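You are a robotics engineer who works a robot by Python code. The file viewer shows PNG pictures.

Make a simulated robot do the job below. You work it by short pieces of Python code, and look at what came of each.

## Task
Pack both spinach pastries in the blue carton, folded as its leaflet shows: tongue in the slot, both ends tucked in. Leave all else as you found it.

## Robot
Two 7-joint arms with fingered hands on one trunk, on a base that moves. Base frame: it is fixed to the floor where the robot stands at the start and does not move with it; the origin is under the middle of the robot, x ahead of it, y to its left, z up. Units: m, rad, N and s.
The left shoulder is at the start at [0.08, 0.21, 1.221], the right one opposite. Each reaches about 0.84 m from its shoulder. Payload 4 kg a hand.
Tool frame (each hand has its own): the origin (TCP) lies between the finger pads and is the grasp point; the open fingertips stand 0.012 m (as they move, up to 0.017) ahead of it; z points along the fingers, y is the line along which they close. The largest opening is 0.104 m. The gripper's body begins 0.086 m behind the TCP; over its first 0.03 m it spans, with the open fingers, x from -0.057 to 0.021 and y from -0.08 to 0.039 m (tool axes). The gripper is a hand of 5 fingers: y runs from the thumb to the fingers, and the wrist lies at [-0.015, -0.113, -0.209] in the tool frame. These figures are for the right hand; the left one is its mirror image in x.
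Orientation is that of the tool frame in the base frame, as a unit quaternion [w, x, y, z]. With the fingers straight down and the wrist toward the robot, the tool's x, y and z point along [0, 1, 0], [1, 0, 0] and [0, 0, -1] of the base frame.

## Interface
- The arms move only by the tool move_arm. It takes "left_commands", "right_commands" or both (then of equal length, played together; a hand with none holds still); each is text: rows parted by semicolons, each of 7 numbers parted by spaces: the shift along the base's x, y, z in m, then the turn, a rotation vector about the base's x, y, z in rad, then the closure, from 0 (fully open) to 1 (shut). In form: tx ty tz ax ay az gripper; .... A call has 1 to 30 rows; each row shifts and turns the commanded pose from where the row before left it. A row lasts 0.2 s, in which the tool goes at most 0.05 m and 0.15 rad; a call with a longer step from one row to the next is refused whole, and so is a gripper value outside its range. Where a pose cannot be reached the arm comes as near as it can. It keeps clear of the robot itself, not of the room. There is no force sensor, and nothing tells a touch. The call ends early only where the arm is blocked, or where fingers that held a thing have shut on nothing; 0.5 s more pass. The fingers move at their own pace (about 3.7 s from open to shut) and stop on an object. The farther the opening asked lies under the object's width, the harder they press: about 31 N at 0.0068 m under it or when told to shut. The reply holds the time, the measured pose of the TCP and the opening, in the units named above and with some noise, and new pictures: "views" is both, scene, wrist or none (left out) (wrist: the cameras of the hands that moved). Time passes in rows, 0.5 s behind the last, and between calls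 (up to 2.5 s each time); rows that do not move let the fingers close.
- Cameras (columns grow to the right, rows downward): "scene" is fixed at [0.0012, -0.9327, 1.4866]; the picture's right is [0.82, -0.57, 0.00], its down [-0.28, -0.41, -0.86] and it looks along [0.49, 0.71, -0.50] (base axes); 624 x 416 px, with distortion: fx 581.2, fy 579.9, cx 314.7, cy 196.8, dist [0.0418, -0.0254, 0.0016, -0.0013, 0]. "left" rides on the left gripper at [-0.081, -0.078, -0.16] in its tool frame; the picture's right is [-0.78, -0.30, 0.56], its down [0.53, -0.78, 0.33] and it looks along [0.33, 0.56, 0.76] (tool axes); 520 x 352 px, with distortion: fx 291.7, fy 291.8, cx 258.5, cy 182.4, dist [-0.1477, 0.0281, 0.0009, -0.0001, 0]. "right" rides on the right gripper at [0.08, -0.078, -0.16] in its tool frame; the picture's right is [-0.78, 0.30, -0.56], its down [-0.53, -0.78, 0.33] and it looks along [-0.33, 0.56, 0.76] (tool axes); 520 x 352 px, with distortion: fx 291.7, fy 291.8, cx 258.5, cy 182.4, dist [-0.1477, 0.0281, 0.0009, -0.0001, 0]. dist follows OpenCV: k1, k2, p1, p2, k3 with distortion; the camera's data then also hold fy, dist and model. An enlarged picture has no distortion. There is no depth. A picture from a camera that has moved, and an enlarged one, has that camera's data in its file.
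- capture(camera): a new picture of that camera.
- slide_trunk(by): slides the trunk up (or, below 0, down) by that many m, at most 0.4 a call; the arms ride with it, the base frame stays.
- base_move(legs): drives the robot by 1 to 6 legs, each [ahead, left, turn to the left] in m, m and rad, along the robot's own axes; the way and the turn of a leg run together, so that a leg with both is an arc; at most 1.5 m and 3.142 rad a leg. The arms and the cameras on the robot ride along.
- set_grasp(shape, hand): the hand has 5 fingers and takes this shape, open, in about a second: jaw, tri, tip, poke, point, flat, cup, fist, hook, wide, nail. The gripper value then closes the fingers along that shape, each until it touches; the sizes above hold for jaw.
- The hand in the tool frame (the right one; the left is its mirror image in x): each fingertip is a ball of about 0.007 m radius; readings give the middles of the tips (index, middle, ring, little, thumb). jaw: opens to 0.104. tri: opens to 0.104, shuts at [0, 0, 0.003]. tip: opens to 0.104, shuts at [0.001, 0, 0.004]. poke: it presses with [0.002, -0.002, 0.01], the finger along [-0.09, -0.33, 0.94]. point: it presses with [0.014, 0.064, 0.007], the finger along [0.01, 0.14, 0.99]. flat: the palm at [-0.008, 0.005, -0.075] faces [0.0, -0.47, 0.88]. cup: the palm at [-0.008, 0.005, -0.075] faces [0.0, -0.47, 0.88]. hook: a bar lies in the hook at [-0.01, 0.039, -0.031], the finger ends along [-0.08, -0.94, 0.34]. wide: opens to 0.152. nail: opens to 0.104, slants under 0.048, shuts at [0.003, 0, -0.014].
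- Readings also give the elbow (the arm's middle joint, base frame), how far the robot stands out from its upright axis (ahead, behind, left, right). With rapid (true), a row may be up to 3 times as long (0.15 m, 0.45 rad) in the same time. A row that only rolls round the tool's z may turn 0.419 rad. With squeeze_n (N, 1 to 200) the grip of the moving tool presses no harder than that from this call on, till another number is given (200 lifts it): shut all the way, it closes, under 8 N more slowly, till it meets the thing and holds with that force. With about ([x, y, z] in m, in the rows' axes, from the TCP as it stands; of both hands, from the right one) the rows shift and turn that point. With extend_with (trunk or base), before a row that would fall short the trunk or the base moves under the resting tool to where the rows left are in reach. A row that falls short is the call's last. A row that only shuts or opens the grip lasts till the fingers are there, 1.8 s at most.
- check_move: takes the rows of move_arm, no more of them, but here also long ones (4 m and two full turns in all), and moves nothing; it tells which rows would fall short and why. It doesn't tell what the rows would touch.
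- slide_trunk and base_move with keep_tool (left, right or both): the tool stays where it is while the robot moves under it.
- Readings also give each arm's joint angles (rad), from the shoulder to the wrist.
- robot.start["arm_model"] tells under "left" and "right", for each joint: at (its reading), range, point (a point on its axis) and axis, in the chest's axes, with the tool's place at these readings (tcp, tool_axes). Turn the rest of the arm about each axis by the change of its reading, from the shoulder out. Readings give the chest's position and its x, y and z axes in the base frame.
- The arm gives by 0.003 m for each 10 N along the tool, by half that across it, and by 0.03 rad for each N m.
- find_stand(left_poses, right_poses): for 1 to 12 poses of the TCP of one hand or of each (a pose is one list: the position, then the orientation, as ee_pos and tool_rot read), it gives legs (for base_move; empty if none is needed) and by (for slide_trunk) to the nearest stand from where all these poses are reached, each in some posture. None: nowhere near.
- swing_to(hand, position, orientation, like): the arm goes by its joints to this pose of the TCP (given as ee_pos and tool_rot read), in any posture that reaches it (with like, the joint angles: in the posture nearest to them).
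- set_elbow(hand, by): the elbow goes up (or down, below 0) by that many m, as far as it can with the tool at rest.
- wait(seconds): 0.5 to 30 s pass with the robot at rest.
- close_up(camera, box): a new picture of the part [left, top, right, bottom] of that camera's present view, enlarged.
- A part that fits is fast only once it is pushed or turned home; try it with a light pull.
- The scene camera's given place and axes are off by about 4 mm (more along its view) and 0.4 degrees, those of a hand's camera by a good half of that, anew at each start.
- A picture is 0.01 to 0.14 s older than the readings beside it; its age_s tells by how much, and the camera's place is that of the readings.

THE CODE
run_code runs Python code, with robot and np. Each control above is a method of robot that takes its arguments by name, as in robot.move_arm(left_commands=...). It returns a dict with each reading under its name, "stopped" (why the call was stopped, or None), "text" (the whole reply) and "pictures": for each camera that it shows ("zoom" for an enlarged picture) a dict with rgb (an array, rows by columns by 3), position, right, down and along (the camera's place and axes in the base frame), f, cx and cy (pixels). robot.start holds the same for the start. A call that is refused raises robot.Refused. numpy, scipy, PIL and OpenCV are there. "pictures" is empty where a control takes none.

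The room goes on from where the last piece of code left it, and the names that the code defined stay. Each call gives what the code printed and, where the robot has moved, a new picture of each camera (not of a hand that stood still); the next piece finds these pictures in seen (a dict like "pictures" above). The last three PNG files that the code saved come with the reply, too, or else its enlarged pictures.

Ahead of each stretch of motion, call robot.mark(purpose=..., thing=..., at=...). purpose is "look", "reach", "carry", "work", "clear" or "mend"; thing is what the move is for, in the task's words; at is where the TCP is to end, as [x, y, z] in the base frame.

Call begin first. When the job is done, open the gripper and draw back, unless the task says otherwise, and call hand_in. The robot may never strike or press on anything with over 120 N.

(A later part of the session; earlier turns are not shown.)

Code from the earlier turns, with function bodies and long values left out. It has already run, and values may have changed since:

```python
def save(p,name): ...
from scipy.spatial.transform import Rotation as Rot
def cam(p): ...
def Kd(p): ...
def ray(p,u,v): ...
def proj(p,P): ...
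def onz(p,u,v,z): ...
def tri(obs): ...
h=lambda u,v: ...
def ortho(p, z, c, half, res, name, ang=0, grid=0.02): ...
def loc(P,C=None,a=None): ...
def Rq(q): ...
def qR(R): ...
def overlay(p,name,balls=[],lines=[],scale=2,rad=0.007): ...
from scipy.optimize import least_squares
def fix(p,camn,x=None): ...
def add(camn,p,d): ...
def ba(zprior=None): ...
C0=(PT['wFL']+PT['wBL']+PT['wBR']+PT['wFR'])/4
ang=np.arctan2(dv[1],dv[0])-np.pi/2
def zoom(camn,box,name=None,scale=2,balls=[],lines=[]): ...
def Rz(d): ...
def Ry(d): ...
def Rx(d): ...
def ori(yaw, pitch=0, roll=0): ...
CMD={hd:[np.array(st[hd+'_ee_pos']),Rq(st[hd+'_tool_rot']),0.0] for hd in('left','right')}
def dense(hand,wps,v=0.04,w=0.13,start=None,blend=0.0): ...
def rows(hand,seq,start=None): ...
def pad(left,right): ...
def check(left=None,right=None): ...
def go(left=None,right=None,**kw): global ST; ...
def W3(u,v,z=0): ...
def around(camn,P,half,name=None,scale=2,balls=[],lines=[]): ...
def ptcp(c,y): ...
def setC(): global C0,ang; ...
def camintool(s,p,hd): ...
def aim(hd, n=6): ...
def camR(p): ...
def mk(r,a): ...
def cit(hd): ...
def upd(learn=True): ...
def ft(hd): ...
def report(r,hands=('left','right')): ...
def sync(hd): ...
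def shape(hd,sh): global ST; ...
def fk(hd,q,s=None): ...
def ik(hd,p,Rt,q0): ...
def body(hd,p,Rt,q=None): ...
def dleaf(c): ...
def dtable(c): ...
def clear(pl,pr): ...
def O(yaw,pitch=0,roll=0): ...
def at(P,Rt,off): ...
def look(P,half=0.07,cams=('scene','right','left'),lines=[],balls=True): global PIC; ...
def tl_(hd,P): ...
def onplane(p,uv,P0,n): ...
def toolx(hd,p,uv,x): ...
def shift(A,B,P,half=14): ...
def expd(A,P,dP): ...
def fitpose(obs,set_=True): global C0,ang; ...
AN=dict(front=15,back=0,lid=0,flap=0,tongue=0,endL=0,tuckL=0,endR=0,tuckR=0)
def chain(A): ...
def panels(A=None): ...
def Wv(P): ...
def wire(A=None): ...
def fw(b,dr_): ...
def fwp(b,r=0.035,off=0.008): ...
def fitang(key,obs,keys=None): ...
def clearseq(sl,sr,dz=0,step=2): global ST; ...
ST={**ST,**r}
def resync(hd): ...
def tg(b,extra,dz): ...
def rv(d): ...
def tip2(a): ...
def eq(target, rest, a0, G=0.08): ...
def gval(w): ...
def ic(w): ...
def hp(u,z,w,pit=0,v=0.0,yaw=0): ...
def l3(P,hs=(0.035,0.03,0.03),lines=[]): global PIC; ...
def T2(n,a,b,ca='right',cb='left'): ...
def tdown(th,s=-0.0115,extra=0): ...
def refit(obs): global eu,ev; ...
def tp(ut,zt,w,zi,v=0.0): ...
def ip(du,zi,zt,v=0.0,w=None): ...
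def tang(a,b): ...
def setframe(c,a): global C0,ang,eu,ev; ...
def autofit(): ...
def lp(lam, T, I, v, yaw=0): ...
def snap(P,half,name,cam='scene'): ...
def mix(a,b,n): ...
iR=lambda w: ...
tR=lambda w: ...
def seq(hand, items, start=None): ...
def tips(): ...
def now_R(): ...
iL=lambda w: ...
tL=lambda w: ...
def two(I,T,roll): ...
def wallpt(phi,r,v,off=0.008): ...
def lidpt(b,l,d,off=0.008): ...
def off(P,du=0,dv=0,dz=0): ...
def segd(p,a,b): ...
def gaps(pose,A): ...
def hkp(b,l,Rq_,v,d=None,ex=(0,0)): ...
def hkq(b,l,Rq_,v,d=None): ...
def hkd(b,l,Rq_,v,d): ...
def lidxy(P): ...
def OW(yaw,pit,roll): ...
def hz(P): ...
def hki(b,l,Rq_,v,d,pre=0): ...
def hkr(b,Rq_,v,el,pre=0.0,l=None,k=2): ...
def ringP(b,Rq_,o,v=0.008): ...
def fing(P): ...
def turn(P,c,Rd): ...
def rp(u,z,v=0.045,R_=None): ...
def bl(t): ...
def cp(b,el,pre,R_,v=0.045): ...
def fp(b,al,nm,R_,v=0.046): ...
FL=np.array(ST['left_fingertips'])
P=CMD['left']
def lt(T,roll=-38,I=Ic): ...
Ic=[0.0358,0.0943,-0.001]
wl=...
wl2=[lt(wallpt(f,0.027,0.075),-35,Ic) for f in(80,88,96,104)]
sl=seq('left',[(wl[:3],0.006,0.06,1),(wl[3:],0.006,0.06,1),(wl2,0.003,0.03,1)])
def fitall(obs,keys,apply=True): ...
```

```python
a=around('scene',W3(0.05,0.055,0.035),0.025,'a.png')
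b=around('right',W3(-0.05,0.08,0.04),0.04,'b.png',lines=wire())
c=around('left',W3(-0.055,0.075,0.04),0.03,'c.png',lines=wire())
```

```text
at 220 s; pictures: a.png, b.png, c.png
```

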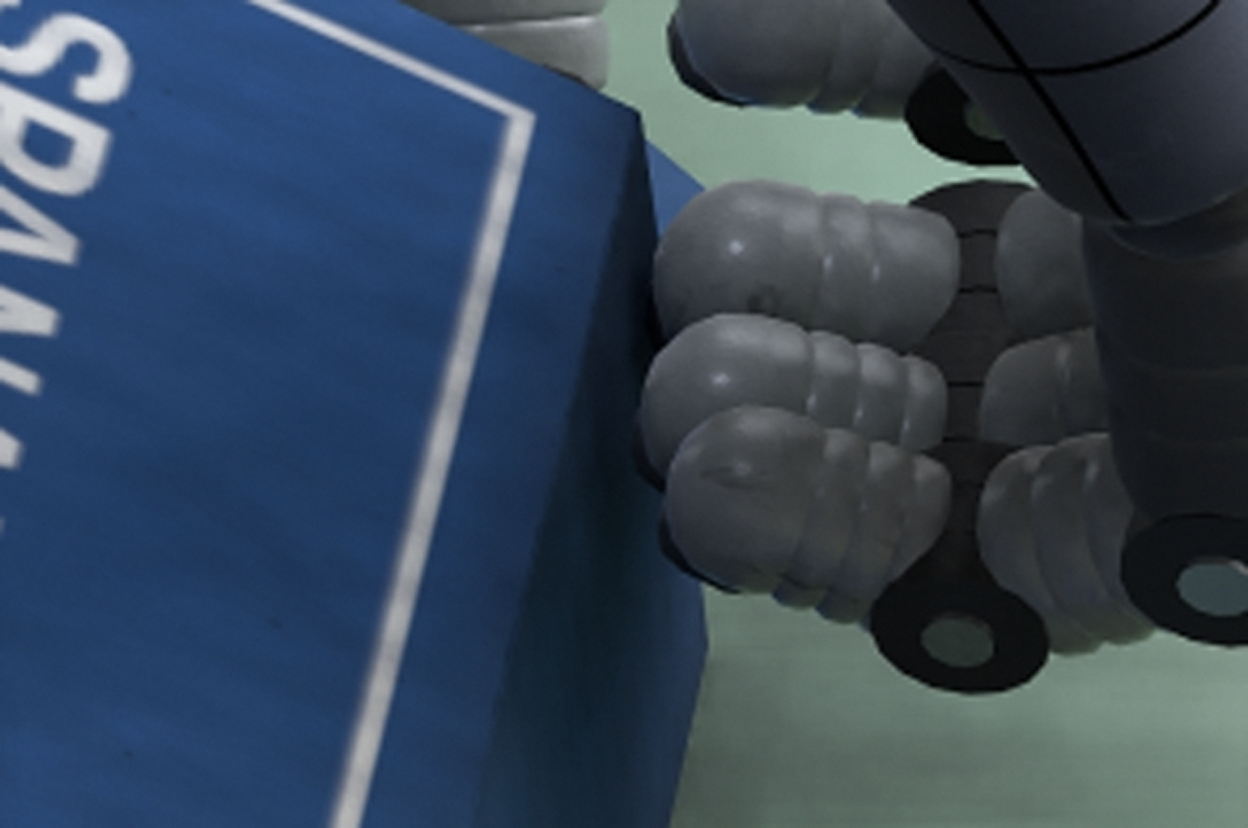

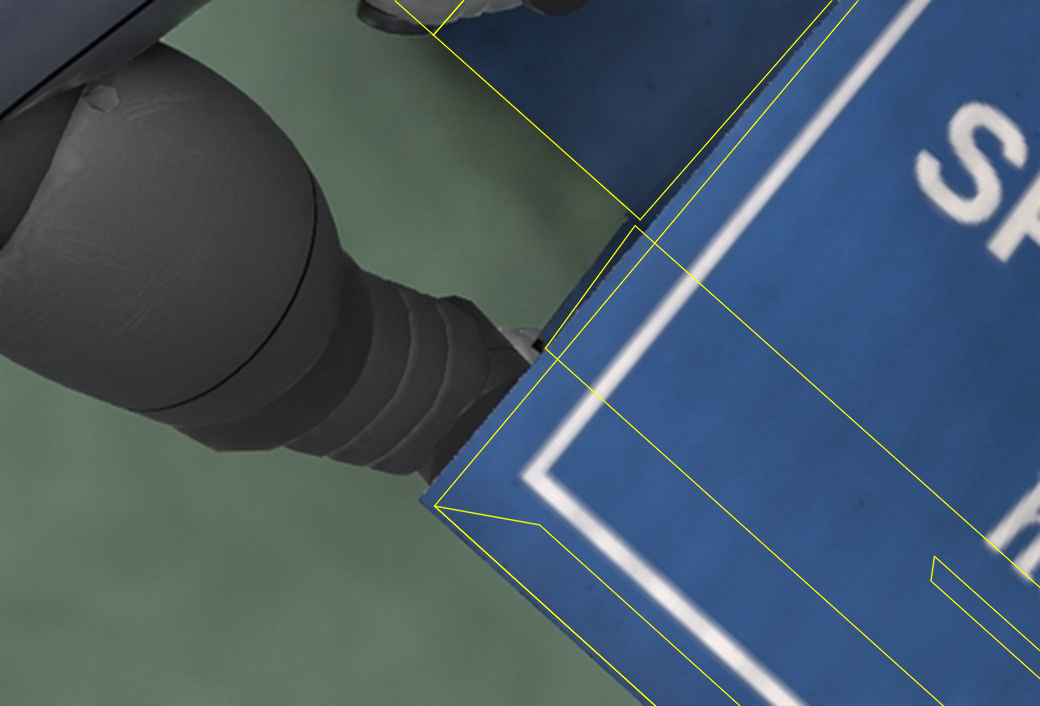

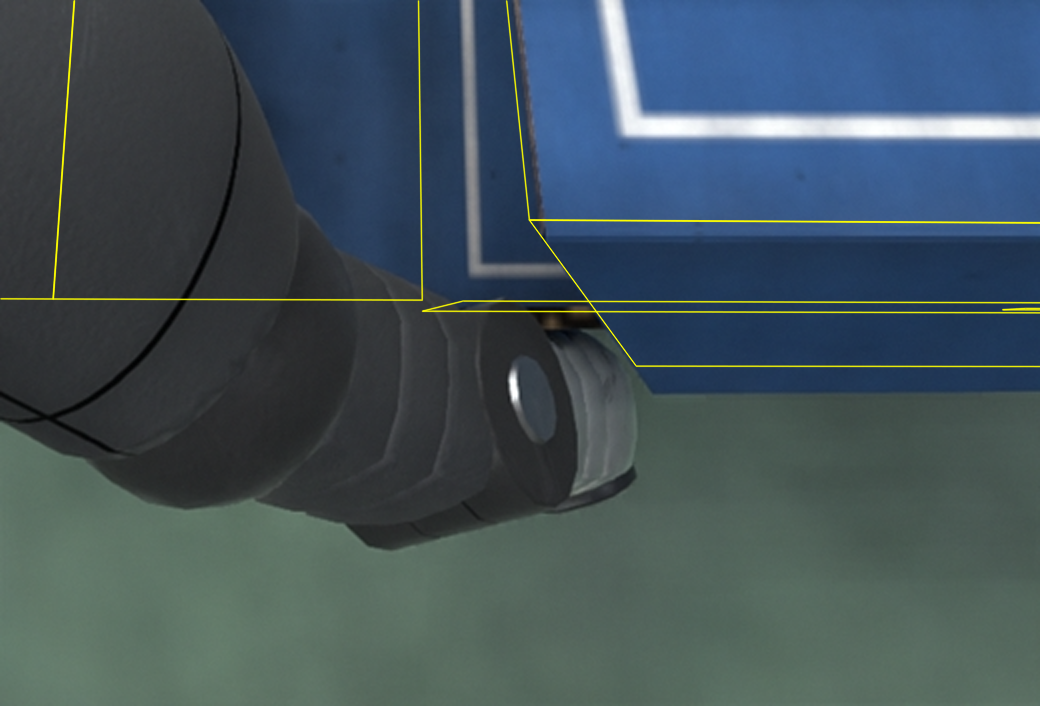

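```python
resync('left'); resync('right')
FL=np.array(ST['left_fingertips']); P=CMD['left']; print([ (loc(P[0]+P[1].apply(f))*1000).round(1) for f in(FL[0],FL[4],iL(0.081),tL(0.081))],P[2])
print(fing(CMD['right'])[:4].tolist())
def tp(T,pit,yaw,L,roll=-35):
    T=np.array(T)*1e-3; p_,y_=np.radians([pit,yaw]); return two(T+L*1e-3*np.array([np.cos(p_)*np.cos(y_),np.cos(p_)*np.sin(y_),np.sin(p_)]),T,roll)
wl=[tp((-59.5,70.5,27),1,16,94.4),tp((-59,72,28),15,16,88),tp((-58,74,28.5),30,17,80),tp((-57,75,29),41,18,76)]
print((wl[0][1]*P[1].inv()).as_rotvec(),(wl[0][0]-P[0]),[w[2] for w in wl])
sl=seq('left',[(wl,0.008,0.09,0)])
clearseq(sl,None,step=2); check(sl)
w2=[tp((-52,76,29),41,-5,76),tp((-52,76,29),22,-5,76)]; clearseq(w2,None,step=1)
```

```text
sync left [-1.7  0.5  5.6] [ 0.024  0.063 -0.023]
sync right [0.1 0.2 0.4] [0.013 0.011 0.006]
[array([ 39.2, 100.4,   4.8]), array([-63.7,  70.4,  25.4]), array([27.9, 96. ,  5.6]), array([-60.6,  69.7,  25.1])] 0.22115872998430086
[[56.0, 84.8, 52.8], [56.9, 70.4, 39.5], [57.0, 50.8, 40.0], [61.6, 27.8, 50.4]]
[-0.0878 -0.2038 -0.0139] [ 0.0016 -0.0006  0.0128] [np.float64(0.21739130434782572), np.float64(0.27922705314009655), np.float64(0.3565217391304347), np.float64(0.39516908212560375)]
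 0 | [-0.1  0.3 -0.   1.4  0.7 -1.3 -0.1] e0.000 leaf 0.070 tab 0.050 | [-0.4  0.4  0.3  1.5  0.2 -1.6  0.7] e0.000 leaf 0.157 tab 0.078 | btw 0.077 0 0
 2 | [-0.1  0.2 -0.   1.5  0.7 -1.1 -0.2] e0.000 leaf 0.080 tab 0.062 | [-0.4  0.4  0.3  1.5  0.2 -1.6  0.7] e0.000 leaf 0.157 tab 0.078 | btw 0.078 8 11
 4 | [-0.1  0.1 -0.   1.5  0.9 -1.  -0.4] e0.000 leaf 0.092 tab 0.072 | [-0.4  0.4  0.3  1.5  0.2 -1.6  0.7] e0.000 leaf 0.157 tab 0.078 | btw 0.082 8 11
 6 | [-0.1 -0.  -0.   1.6  1.1 -0.9 -0.6] e0.000 leaf 0.103 tab 0.078 | [-0.4  0.4  0.3  1.5  0.2 -1.6  0.7] e0.000 leaf 0.157 tab 0.078 | btw 0.089 8 11
 8 | [-0.1 -0.1  0.   1.5  1.3 -0.8 -0.9] e0.000 leaf 0.114 tab 0.071 | [-0.4  0.4  0.3  1.5  0.2 -1.6  0.7] e0.000 leaf 0.157 tab 0.078 | btw 0.100 8 11
10 | [-0.1 -0.1 -0.   1.5  1.6 -0.8 -1.3] e0.000 leaf 0.124 tab 0.048 | [-0.4  0.4  0.3  1.5  0.2 -1.6  0.7] e0.000 leaf 0.157 tab 0.078 | btw 0.111 8 11
11 rows: every row is in reach
left fingertips at the last pose, as now bent (base frame): [[0.555, -0.018, 0.866], [0.511, 0.039, 0.861], [0.517, 0.056, 0.857], [0.522, 0.068, 0.856], [0.486, 0.01, 0.804]]
 0 | [-0.1  0.2  0.1  1.2  1.5 -1.3 -1.3] e0.000 leaf 0.100 tab 0.048 | [-0.4  0.4  0.3  1.5  0.2 -1.6  0.7] e0.000 leaf 0.157 tab 0.078 | btw 0.095 8 11
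 1 | [-0.1  0.2  0.1  1.3  1.2 -1.3 -0.9] e0.000 leaf 0.088 tab 0.078 | [-0.4  0.4  0.3  1.5  0.2 -1.6  0.7] e0.000 leaf 0.157 tab 0.078 | btw 0.071 8 11
at 220 s; pictures: scene
```

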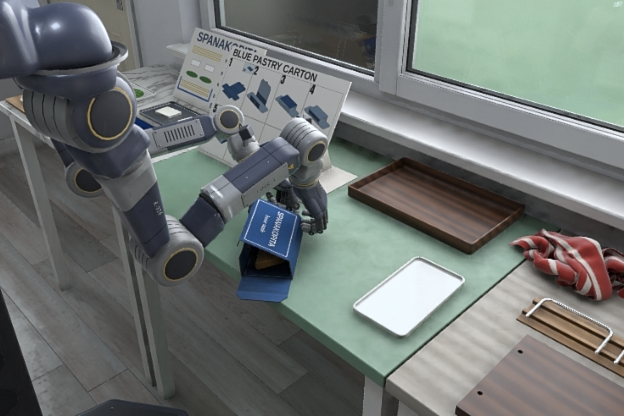

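```python
robot.mark(purpose='reach',thing='lid of the blue carton',at=[float(x) for x in wl[-1][0]])
r=go(left=sl); tips(); print(ST['left_fingertips'])
l3(W3(-0.01,0,0.035),(0.085,0.1,0.1),lines=wire())
```

```text
left pos [ 0.5191 -0.001   0.8399] err mm [1.1 0.5 1. ] rot [0.01  0.019 0.006] w 0.0642 q [-0.08 -0.12  0.01  1.51  1.58 -0.8  -1.25]
R [array([57.5, 84.7, 48.4]), array([ 81. , 123.3,  74.4])] L [array([-1.3, 94.3, 79.3]), array([-59.2,  76. ,  30.3])]
[[0.0002, 0.0382, 0.0041], [0.009, -0.0037, -0.0472], [0.0251, -0.0068, -0.0547], [0.0355, -0.0084, -0.0619], [0.0001, -0.0398, 0.0027]]
at 223 s; pictures: scene, left, a.png, b.png, c.png
```

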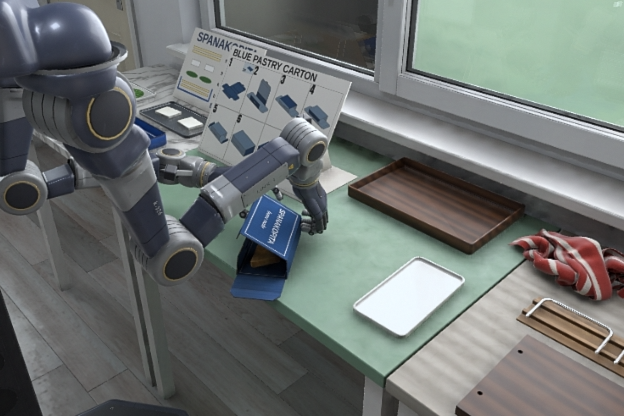

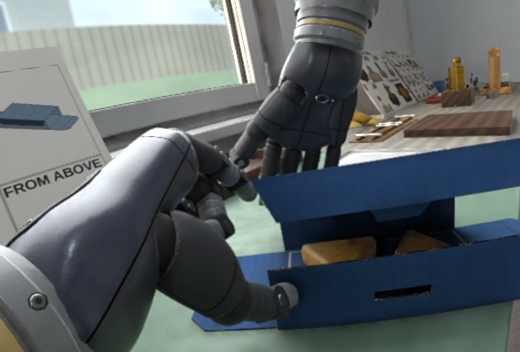

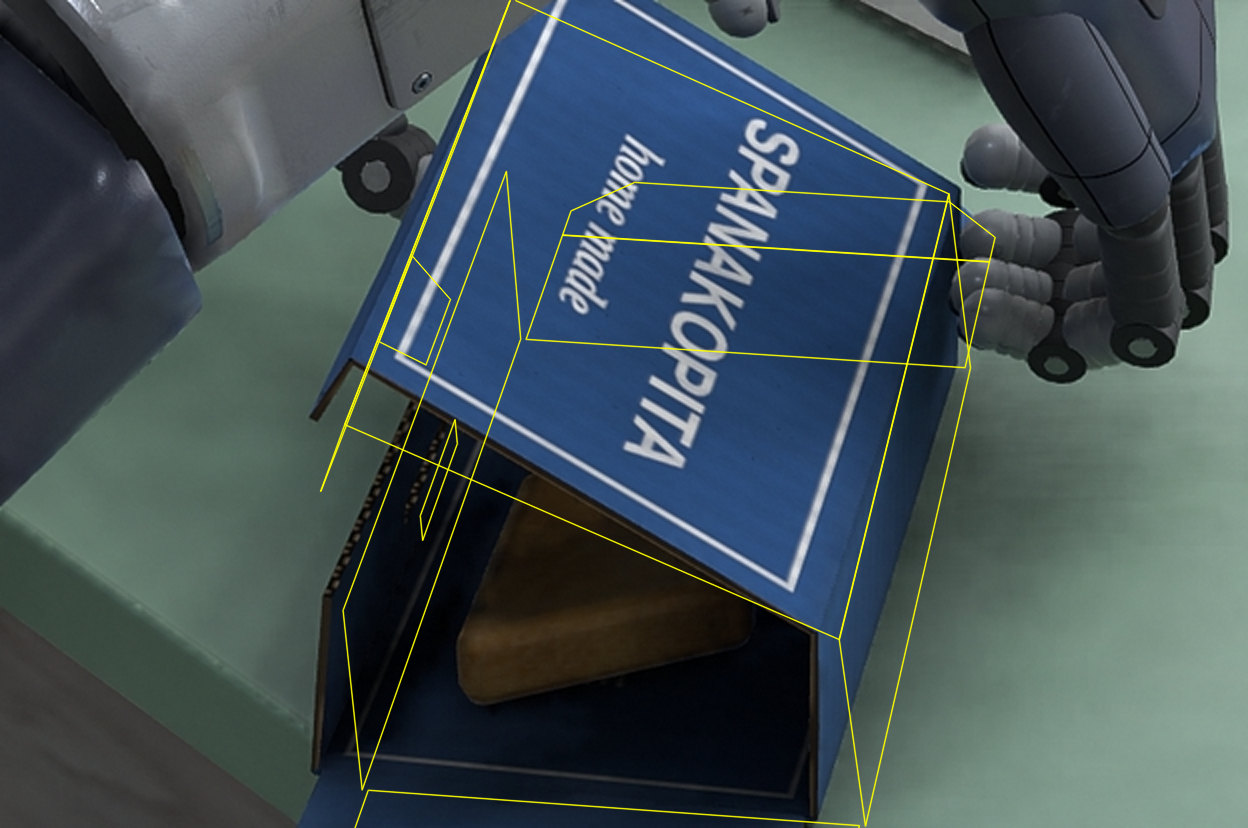

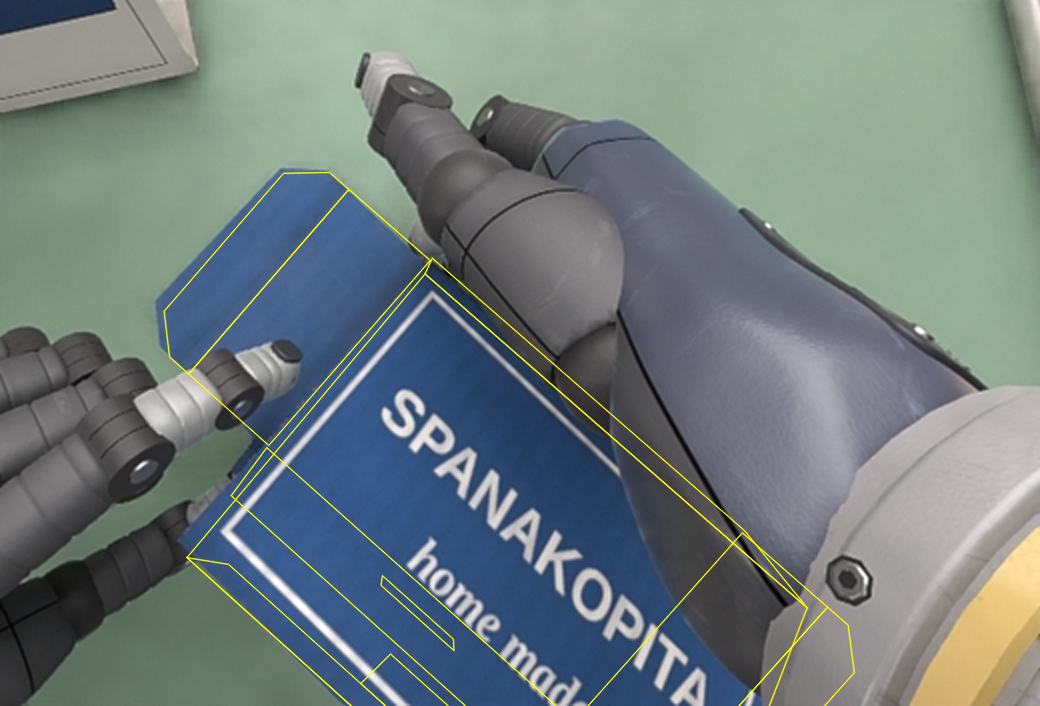

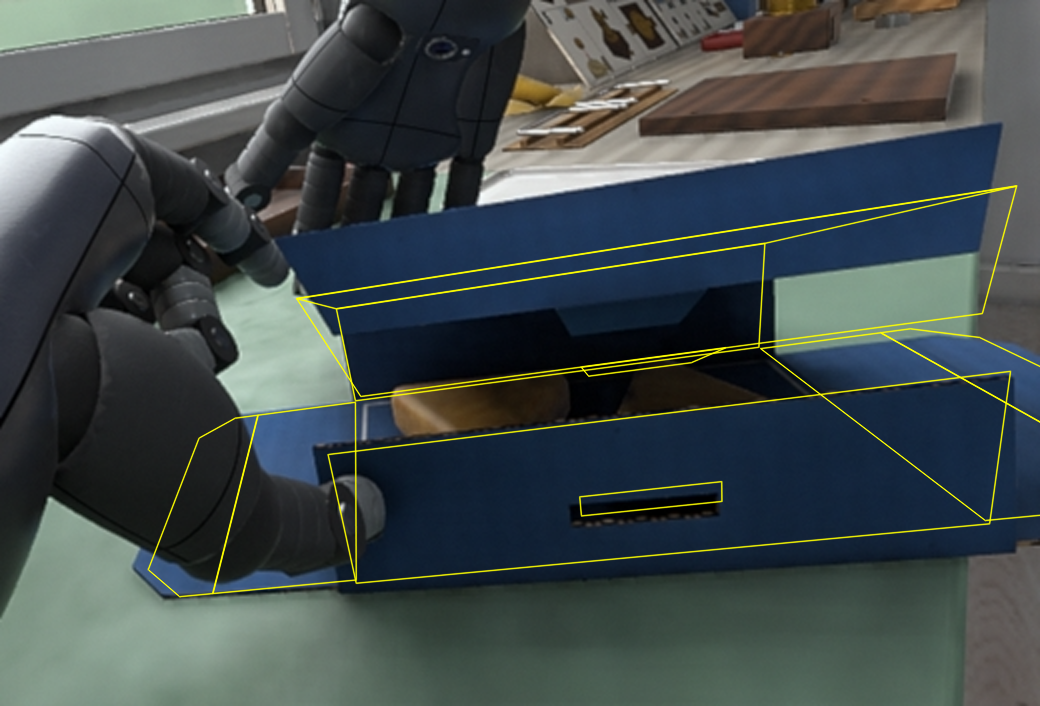

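```python
fitall([('scene',(316,770),'front',3),('scene',(327,597),'front',2),('scene',(813,817),'back',3),('scene',(813,633),'back',2),('scene',(353,360),'lid',2),('scene',(314,418),'flap',2),('scene',(957,190),'back',1),
 ('left',(315,447),'front',1),('left',(340,591),'front',0),('left',(1015,549),'front',3),('left',(1008,375),'front',2),('left',(1001,125),'lid',2),('left',(279,241),'lid',1),('left',(331,334),'flap',1),('left',(980,250),'flap',2),
 ('right',(281,169),'tuckL',3),('right',(331,172),'tuckL',4),('right',(156,303),'tuckL',2)],['front','back','lid','flap'])
fitang('tongue',[(PIC['left'],(572,336),'tongue',1),(PIC['left'],(682,328),'tongue',2)])
print((chain(AN)*1000).round(1),(panels()['front'][1]*1000).round(1)); tips(); print([(loc(p)*1000).round(1) for p in ft('right')])
print(fing(CMD['right'])[:4].tolist())
```

```text
[[0.3, 0.6], [0.4, 0.3], [0.3, 1.2], [-0.5, 0.9], [0.0, -0.6], [-0.8, -0.8], [-0.1, 1.0], [0.0, 0.5], [0.6, 0.1], [-1.7, 1.1], [-0.5, 1.5], [-0.9, 0.5], [-0.6, -0.1], [0.8, 0.3], [-1.0, 0.7], [1.0, 1.4], [-0.6, 0.7], [0.9, 0.8]]
{'front': 96.8, 'back': 89.7, 'lid': 57.6, 'flap': 92.3}
moved (u,v) mm [-6.2  1.7] turn -2.56
[ 0.4829 -0.0819  0.7825] -43.56
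{'tongue': 49.6} [ 0.1  0.7 -0.4 -0.5]
[[ 49.7  -1. ]
 [ 49.9  43.7]
 [-36.1  98.9]
 [-49.2  76.5]
 [-45.5  65.9]] [-44.6  79.7  42. ]
R [array([60. , 85.7, 48.4]), array([ 81.7, 125.4,  74.4])] L [array([ 0.8, 92.7, 79.3]), array([-56.2,  71.9,  30.3])]
[array([60. , 85.7, 48.4]), array([62.1, 72.5, 35.8]), array([63.7, 52.5, 36.6]), array([69. , 29. , 45.8]), array([ 81.7, 125.4,  74.4])]
[[58.5, 85.8, 52.8], [60.0, 71.5, 39.5], [61.0, 51.9, 40.0], [66.6, 29.1, 50.4]]
at 223 s; pictures: none, as the robot has not moved
```

```python
c=around('left',W3(-0.047,0,0.07),0.02,'c.png')
print(loc(c['position']))
L=[Wv(np.vstack([v,v[:1]])) for v in [panels(dict(tongue=t))['tongue'] for t in(50,70)]]
b=around('left',W3(-0.047,0,0.07),0.02,'b.png',lines=L)
a=around('scene',W3(-0.047,-0.04,0.07),0.04,'a.png',lines=L)
```

```text
[-0.1981  0.0445  0.1443]
at 223 s; pictures: c.png, b.png, a.png
```

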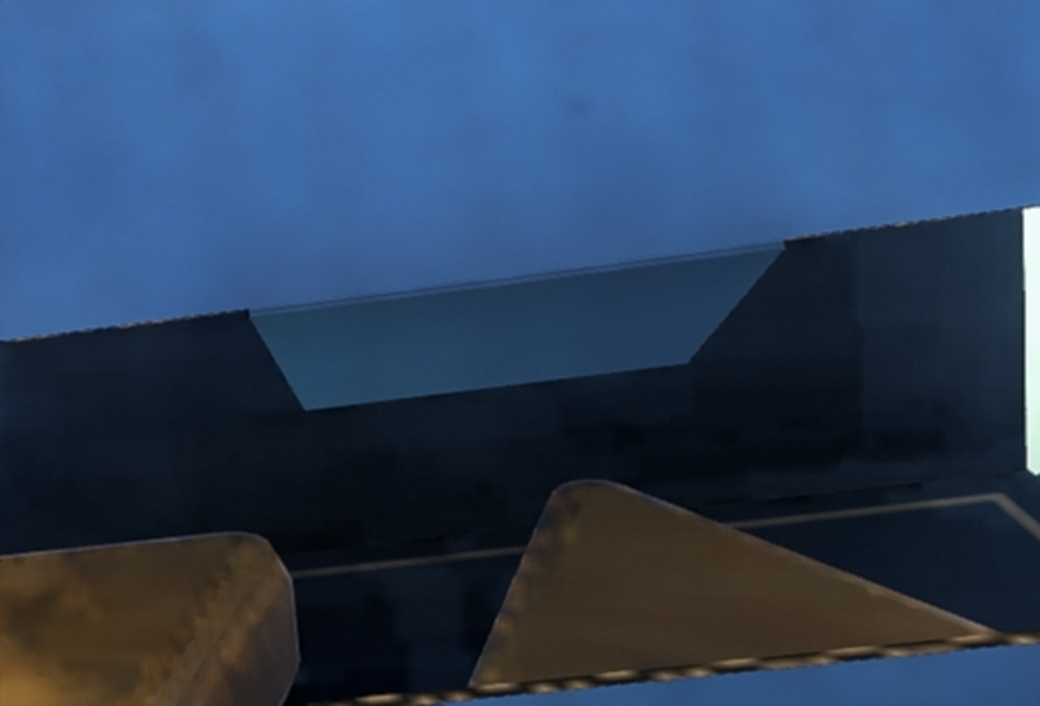

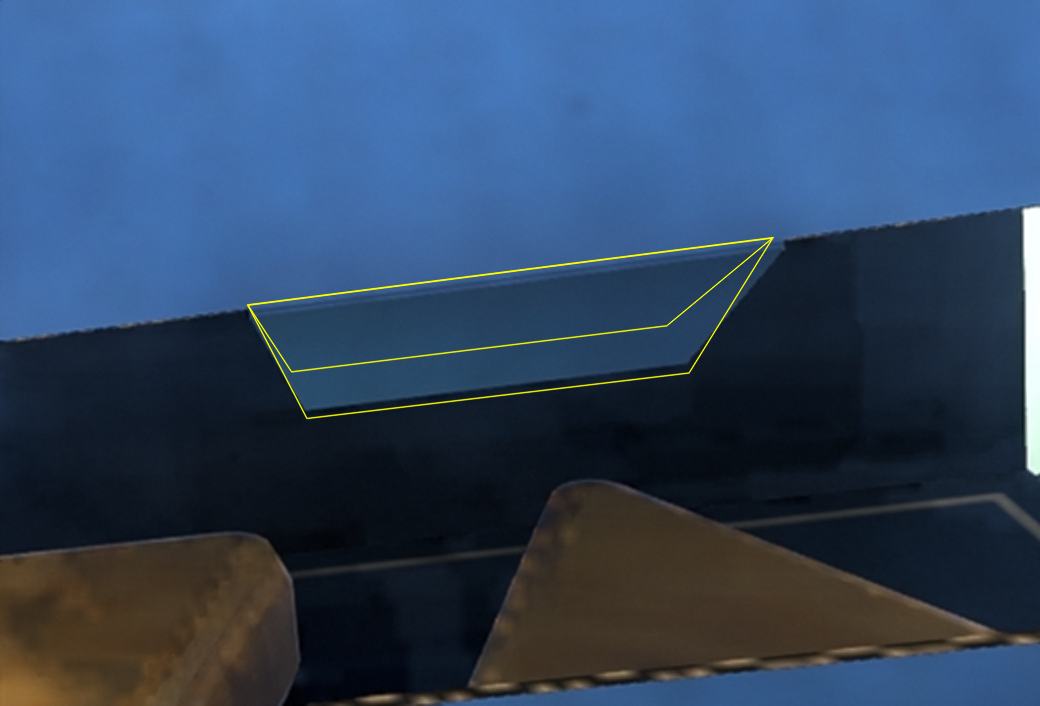

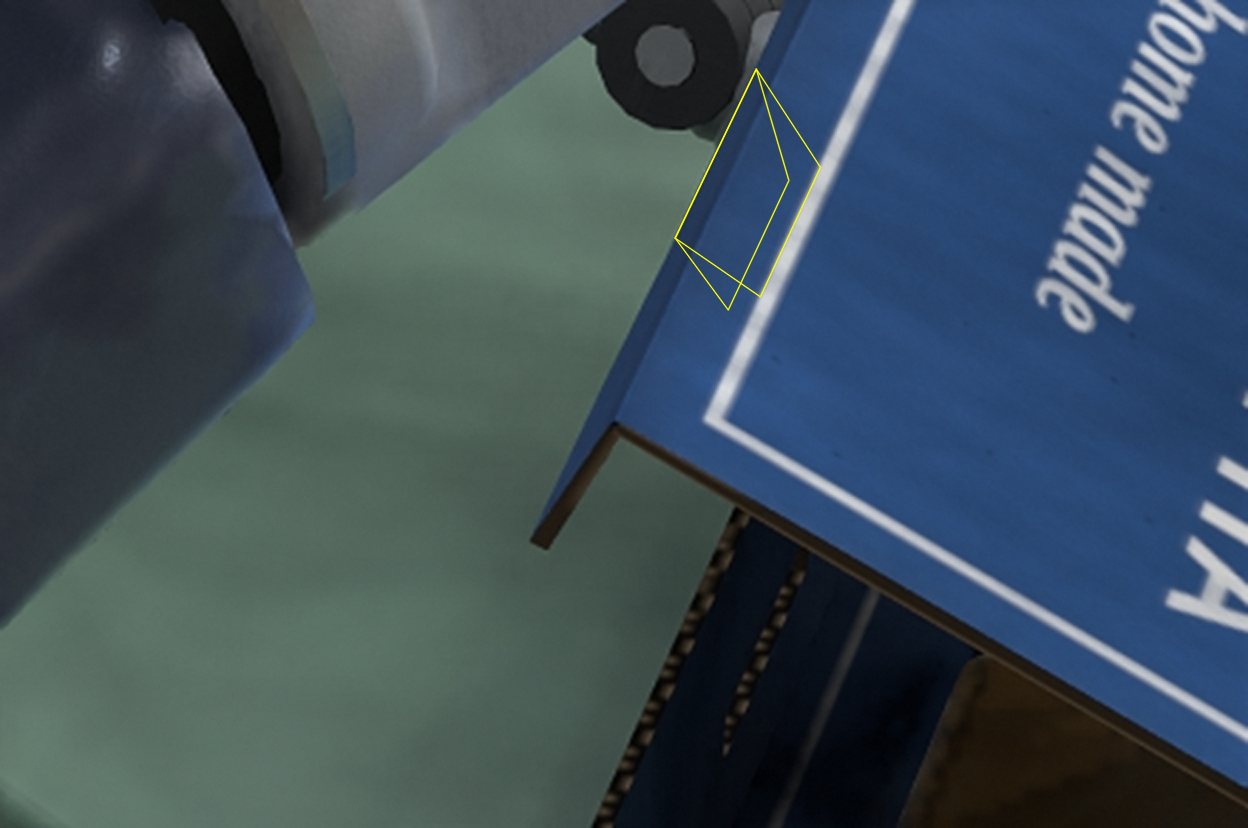

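```python
AN['tongue']=58.5
wl=[tp((-52.5,73.5,29.5),39,12,86),tp((-50,75,29),38,-3,86)]; w2=[tp((-50,75,29),23,-3,86)]
sl=seq('left',[(wl,0.005,0.07,1),(w2,0.004,0.05,0)])
clearseq(sl,None,step=4); check(sl)
robot.mark(purpose='work',thing='lid of the blue carton',at=[float(x) for x in w2[-1][0]])
r=go(left=sl); tips(); print(ST['left_fingertips'])
AN.update(front=103,lid=67)
l3(W3(-0.02,0.01,0.035),(0.085,0.1,0.085),lines=wire())
```

```text
0 | [-0.1 -0.1  0.   1.5  1.6 -0.9 -1.2] e0.000 leaf 0.118 tab 0.052 | [-0.4  0.4  0.3  1.5  0.2 -1.6  0.7] e0.000 leaf 0.157 tab 0.078 | btw 0.107 8 11
 4 | [-0.   0.1  0.   1.3  1.5 -1.2 -1.2] e0.000 leaf 0.101 tab 0.059 | [-0.4  0.4  0.3  1.5  0.2 -1.6  0.7] e0.000 leaf 0.157 tab 0.078 | btw 0.093 8 11
 8 | [-0.   0.2 -0.   1.3  1.4 -1.3 -1.1] e0.000 leaf 0.094 tab 0.071 | [-0.4  0.4  0.3  1.5  0.2 -1.6  0.7] e0.000 leaf 0.157 tab 0.078 | btw 0.083 8 11
12 | [-0.   0.3 -0.   1.3  1.2 -1.3 -0.9] e0.000 leaf 0.086 tab 0.080 | [-0.4  0.4  0.3  1.5  0.2 -1.6  0.7] e0.000 leaf 0.157 tab 0.078 | btw 0.071 8 11
13 rows: every row is in reach
left fingertips at the last pose, as now bent (base frame): [[0.552, -0.048, 0.842], [0.542, 0.015, 0.86], [0.553, 0.029, 0.857], [0.562, 0.038, 0.856], [0.502, 0.005, 0.814]]
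left pos [ 0.5277 -0.0204  0.8315] err mm [ 1.4 -1.1  0.2] rot [0.008 0.01  0.001] w 0.0739 q [-0.04  0.26 -0.01  1.29  1.18 -1.29 -0.87]
R [array([60.2, 85.5, 48.4]), array([ 82. , 125.1,  74.4])] L [array([30.8, 70.8, 61.9]), array([-49.2,  75.8,  30.2])]
[[-0.0001, 0.0426, 0.0044], [0.009, -0.0037, -0.0472], [0.0251, -0.0068, -0.0547], [0.0355, -0.0084, -0.0619], [0.0001, -0.0436, 0.003]]
at 226 s; pictures: scene, left, a.png, b.png, c.png
```

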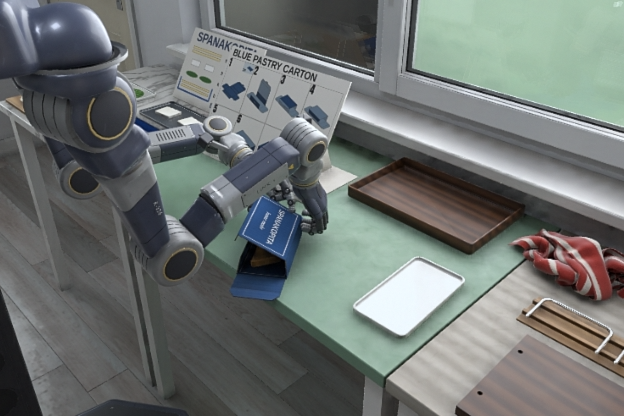

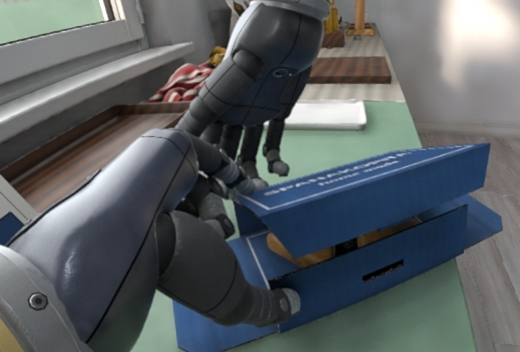

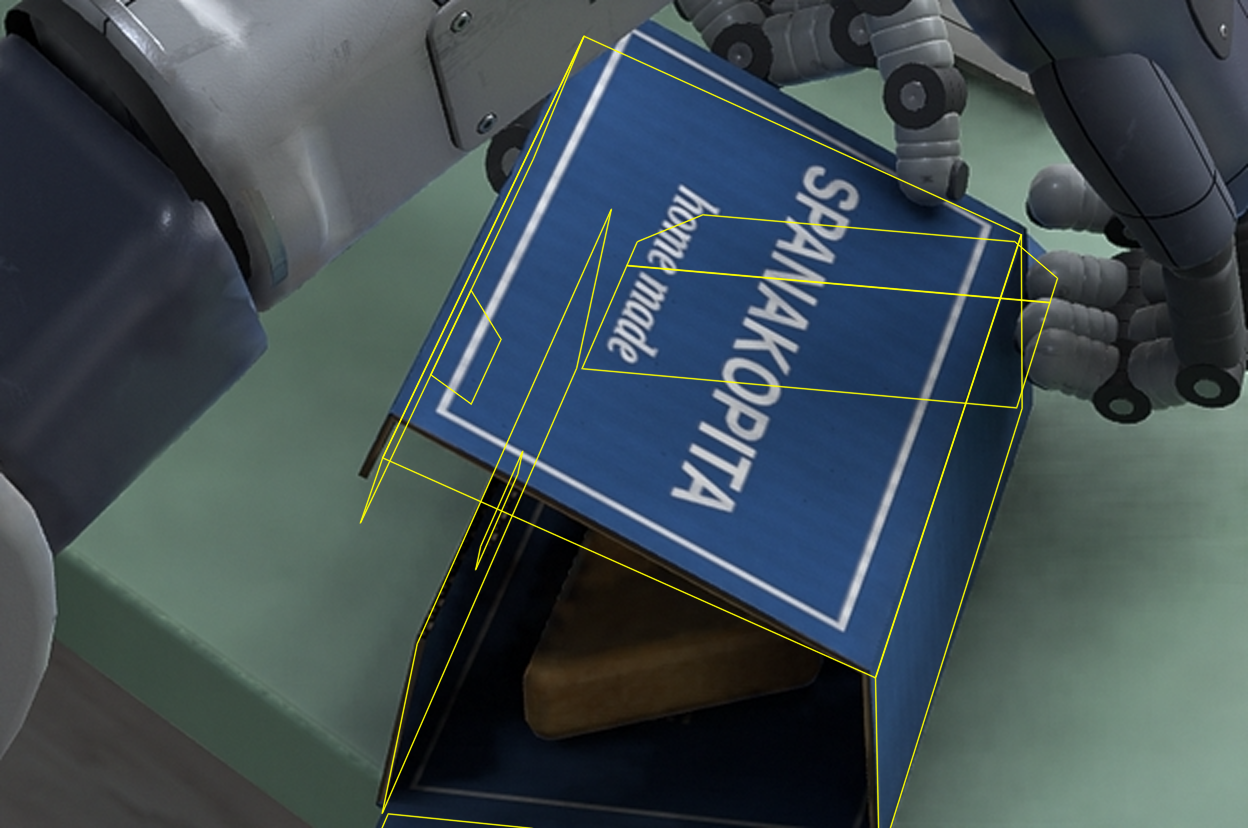

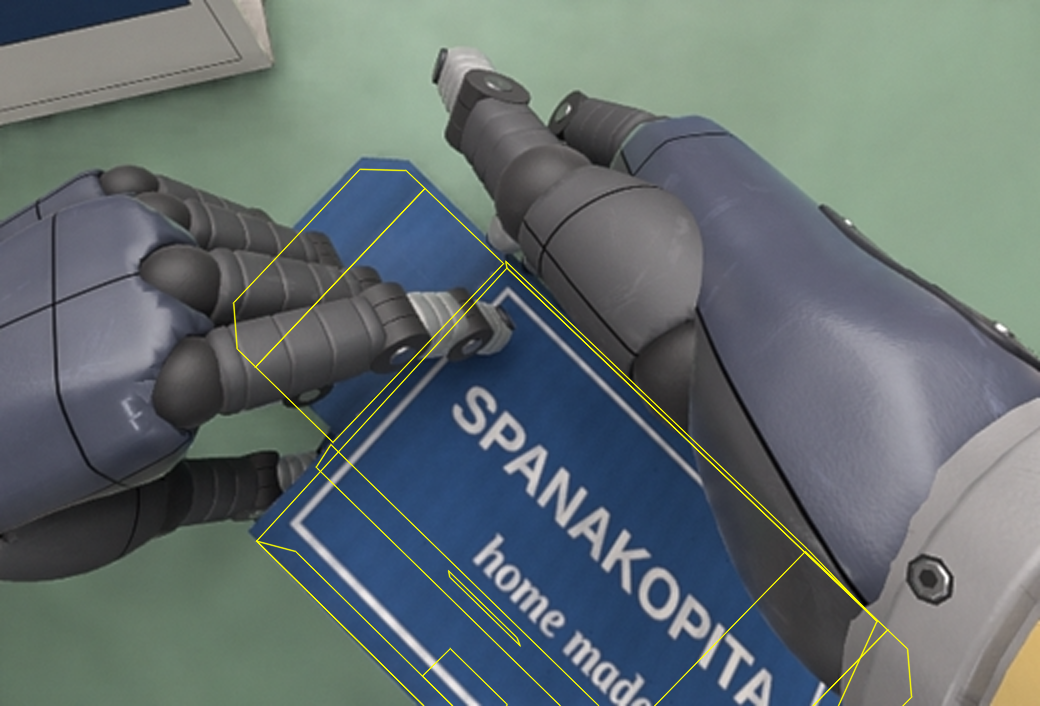

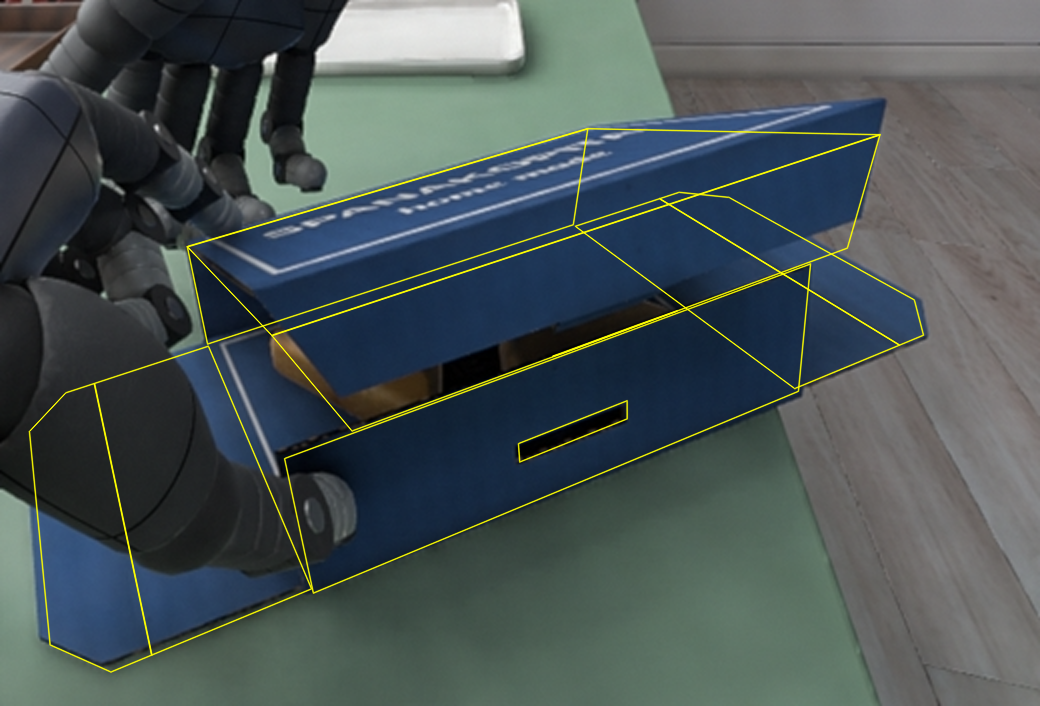

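```python
w2=[tp((-50,77,28),18.3,-4,86)]
sl=seq('left',[(w2,0.002,0.025,0)])
robot.mark(purpose='work',thing='lid of the blue carton',at=[float(x) for x in w2[-1][0]])
r=go(left=sl); tips(); print(ST['left_fingertips'])
AN.update(lid=75)
l3(W3(-0.02,0.0,0.025),(0.085,0.1,0.085),lines=wire())
```

```text
left pos [ 0.5287 -0.0202  0.8277] err mm [ 0.4 -0.7  0.6] rot [ 0.013  0.008 -0.001] w 0.074 q [-0.05  0.3  -0.03  1.27  1.1  -1.32 -0.79]
R [array([60.1, 85.7, 48.8]), array([ 81.8, 125.3,  74.9])] L [array([32.1, 70.8, 54.7]), array([-50.7,  76.8,  31. ])]
[[-0.0001, 0.0426, 0.0044], [0.009, -0.0037, -0.0472], [0.0251, -0.0068, -0.0547], [0.0355, -0.0084, -0.0619], [-0.0013, -0.0437, 0.0024]]
at 227 s; pictures: scene, left, a.png, b.png, c.png
```

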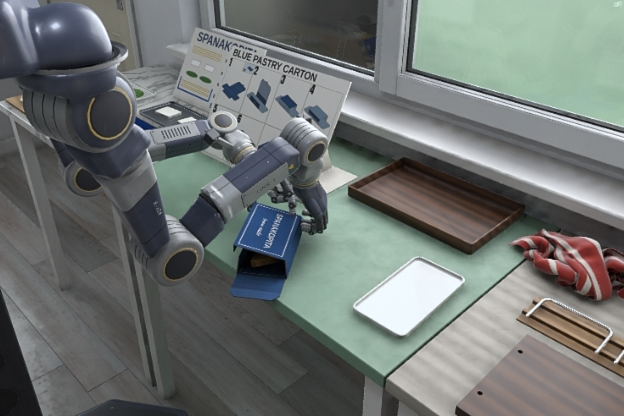

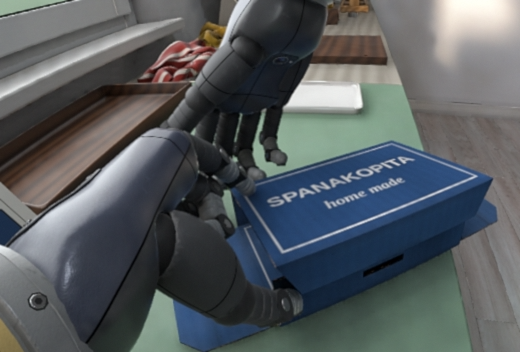

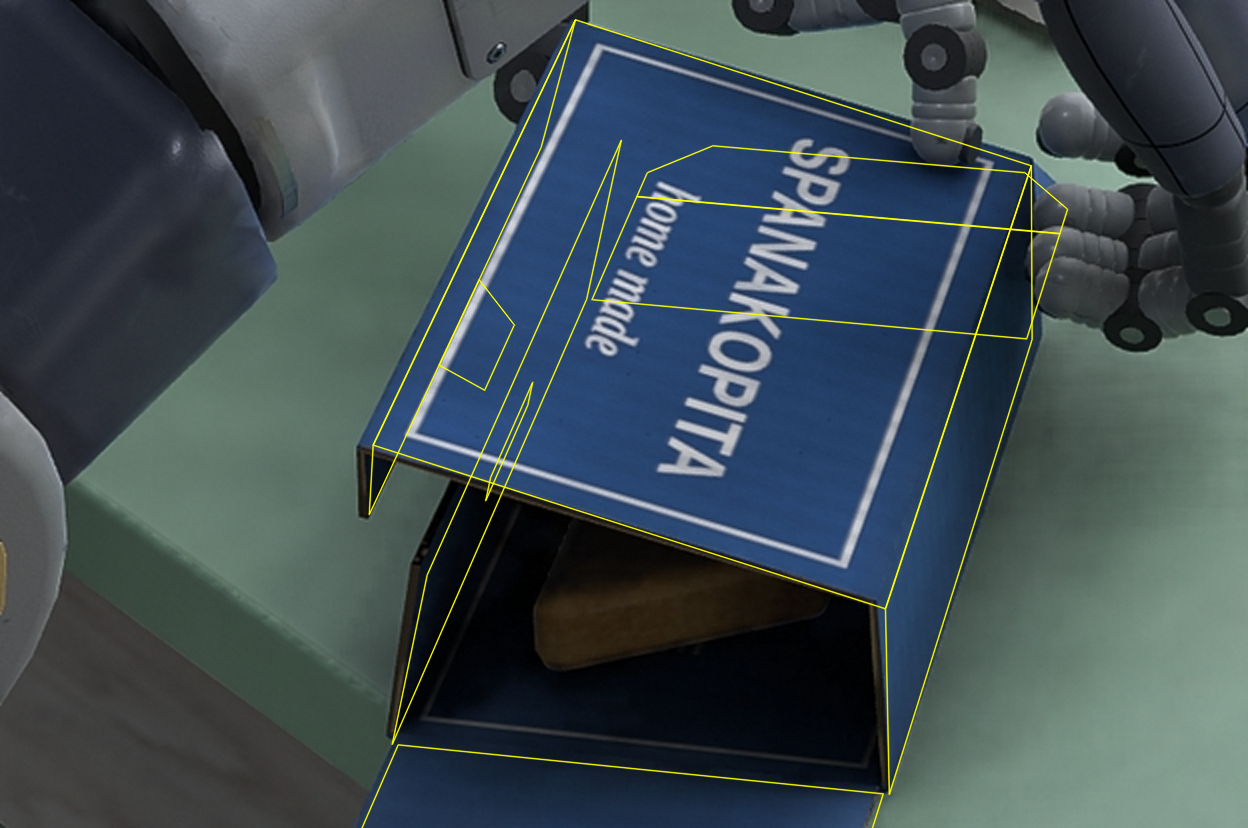

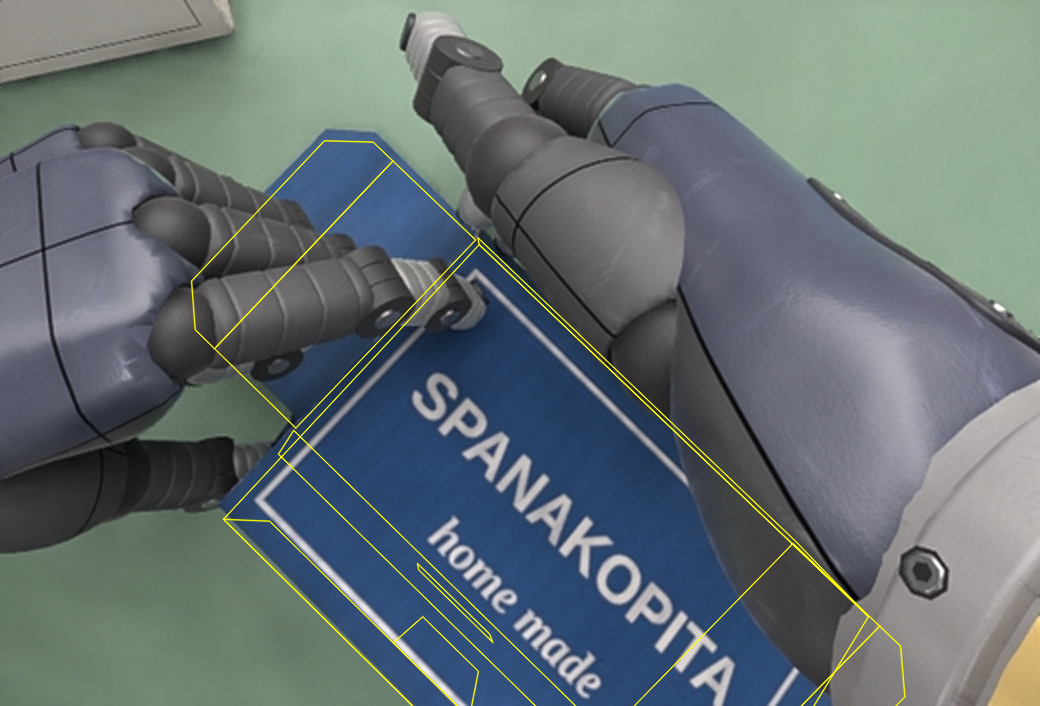

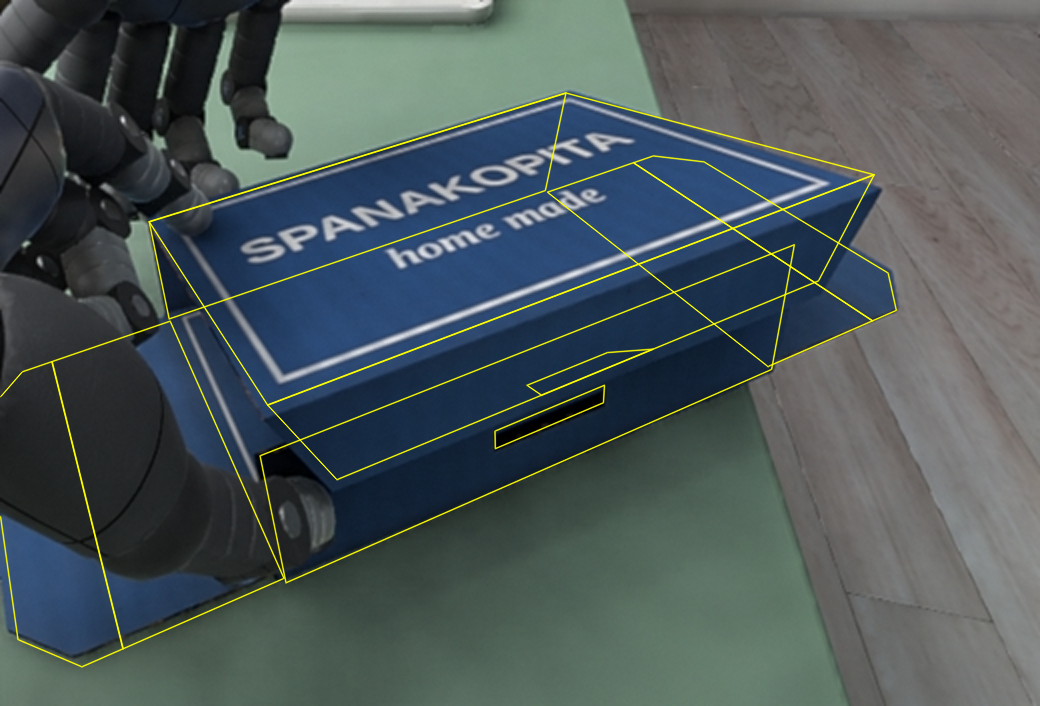

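```python
P=CMD['left']; w=0.0726; print([(loc(P[0]+P[1].apply(f))*1000).round(1) for f in(iL(w),tL(w))])
def tw(I,T,roll=-35): return two(np.array(I)*1e-3,np.array(T)*1e-3,roll)
w2=[tw((30.5,71.3,54.8),(-51.5,78,21)),tw((30.5,71.3,52.3),(-52.3,78,20.5))]
print(P[2],[x[2] for x in w2]); w2[1]=(w2[1][0],w2[1][1],w2[0][2])
sl=seq('left',[(w2[:1],0.002,0.03,0),(w2[1:],0.0006,0.01,0)])
robot.mark(purpose='work',thing='lid of the blue carton',at=[float(x) for x in w2[-1][0]])
r=go(left=sl); tips(); print(ST['left_fingertips'])
AN.update(lid=82)
l3(W3(-0.02,0.0,0.025),(0.085,0.1,0.085),lines=wire())
```

```text
[array([31.5, 71.3, 55. ]), array([-50.1,  77.3,  28.4])]
0.29855072463768106 [np.float64(0.27009026505455336), np.float64(0.2700555053484822)]
left pos [ 0.5275 -0.0185  0.8231] err mm [ 0.1 -0.6  1.2] rot [0.005 0.007 0.001] w 0.073 q [-0.04  0.29 -0.02  1.24  1.16 -1.31 -0.87]
R [array([59.9, 85.5, 48.8]), array([ 81.6, 125.1,  74.9])] L [array([30.3, 71.5, 52.7]), array([-54.5,  76.7,  23.4])]
[[0.0004, 0.0435, 0.0038], [0.009, -0.0037, -0.0472], [0.0252, -0.0069, -0.0556], [0.0369, -0.0078, -0.0619], [-0.0021, -0.0464, 0.0029]]
at 229 s; pictures: scene, left, a.png, b.png, c.png
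```

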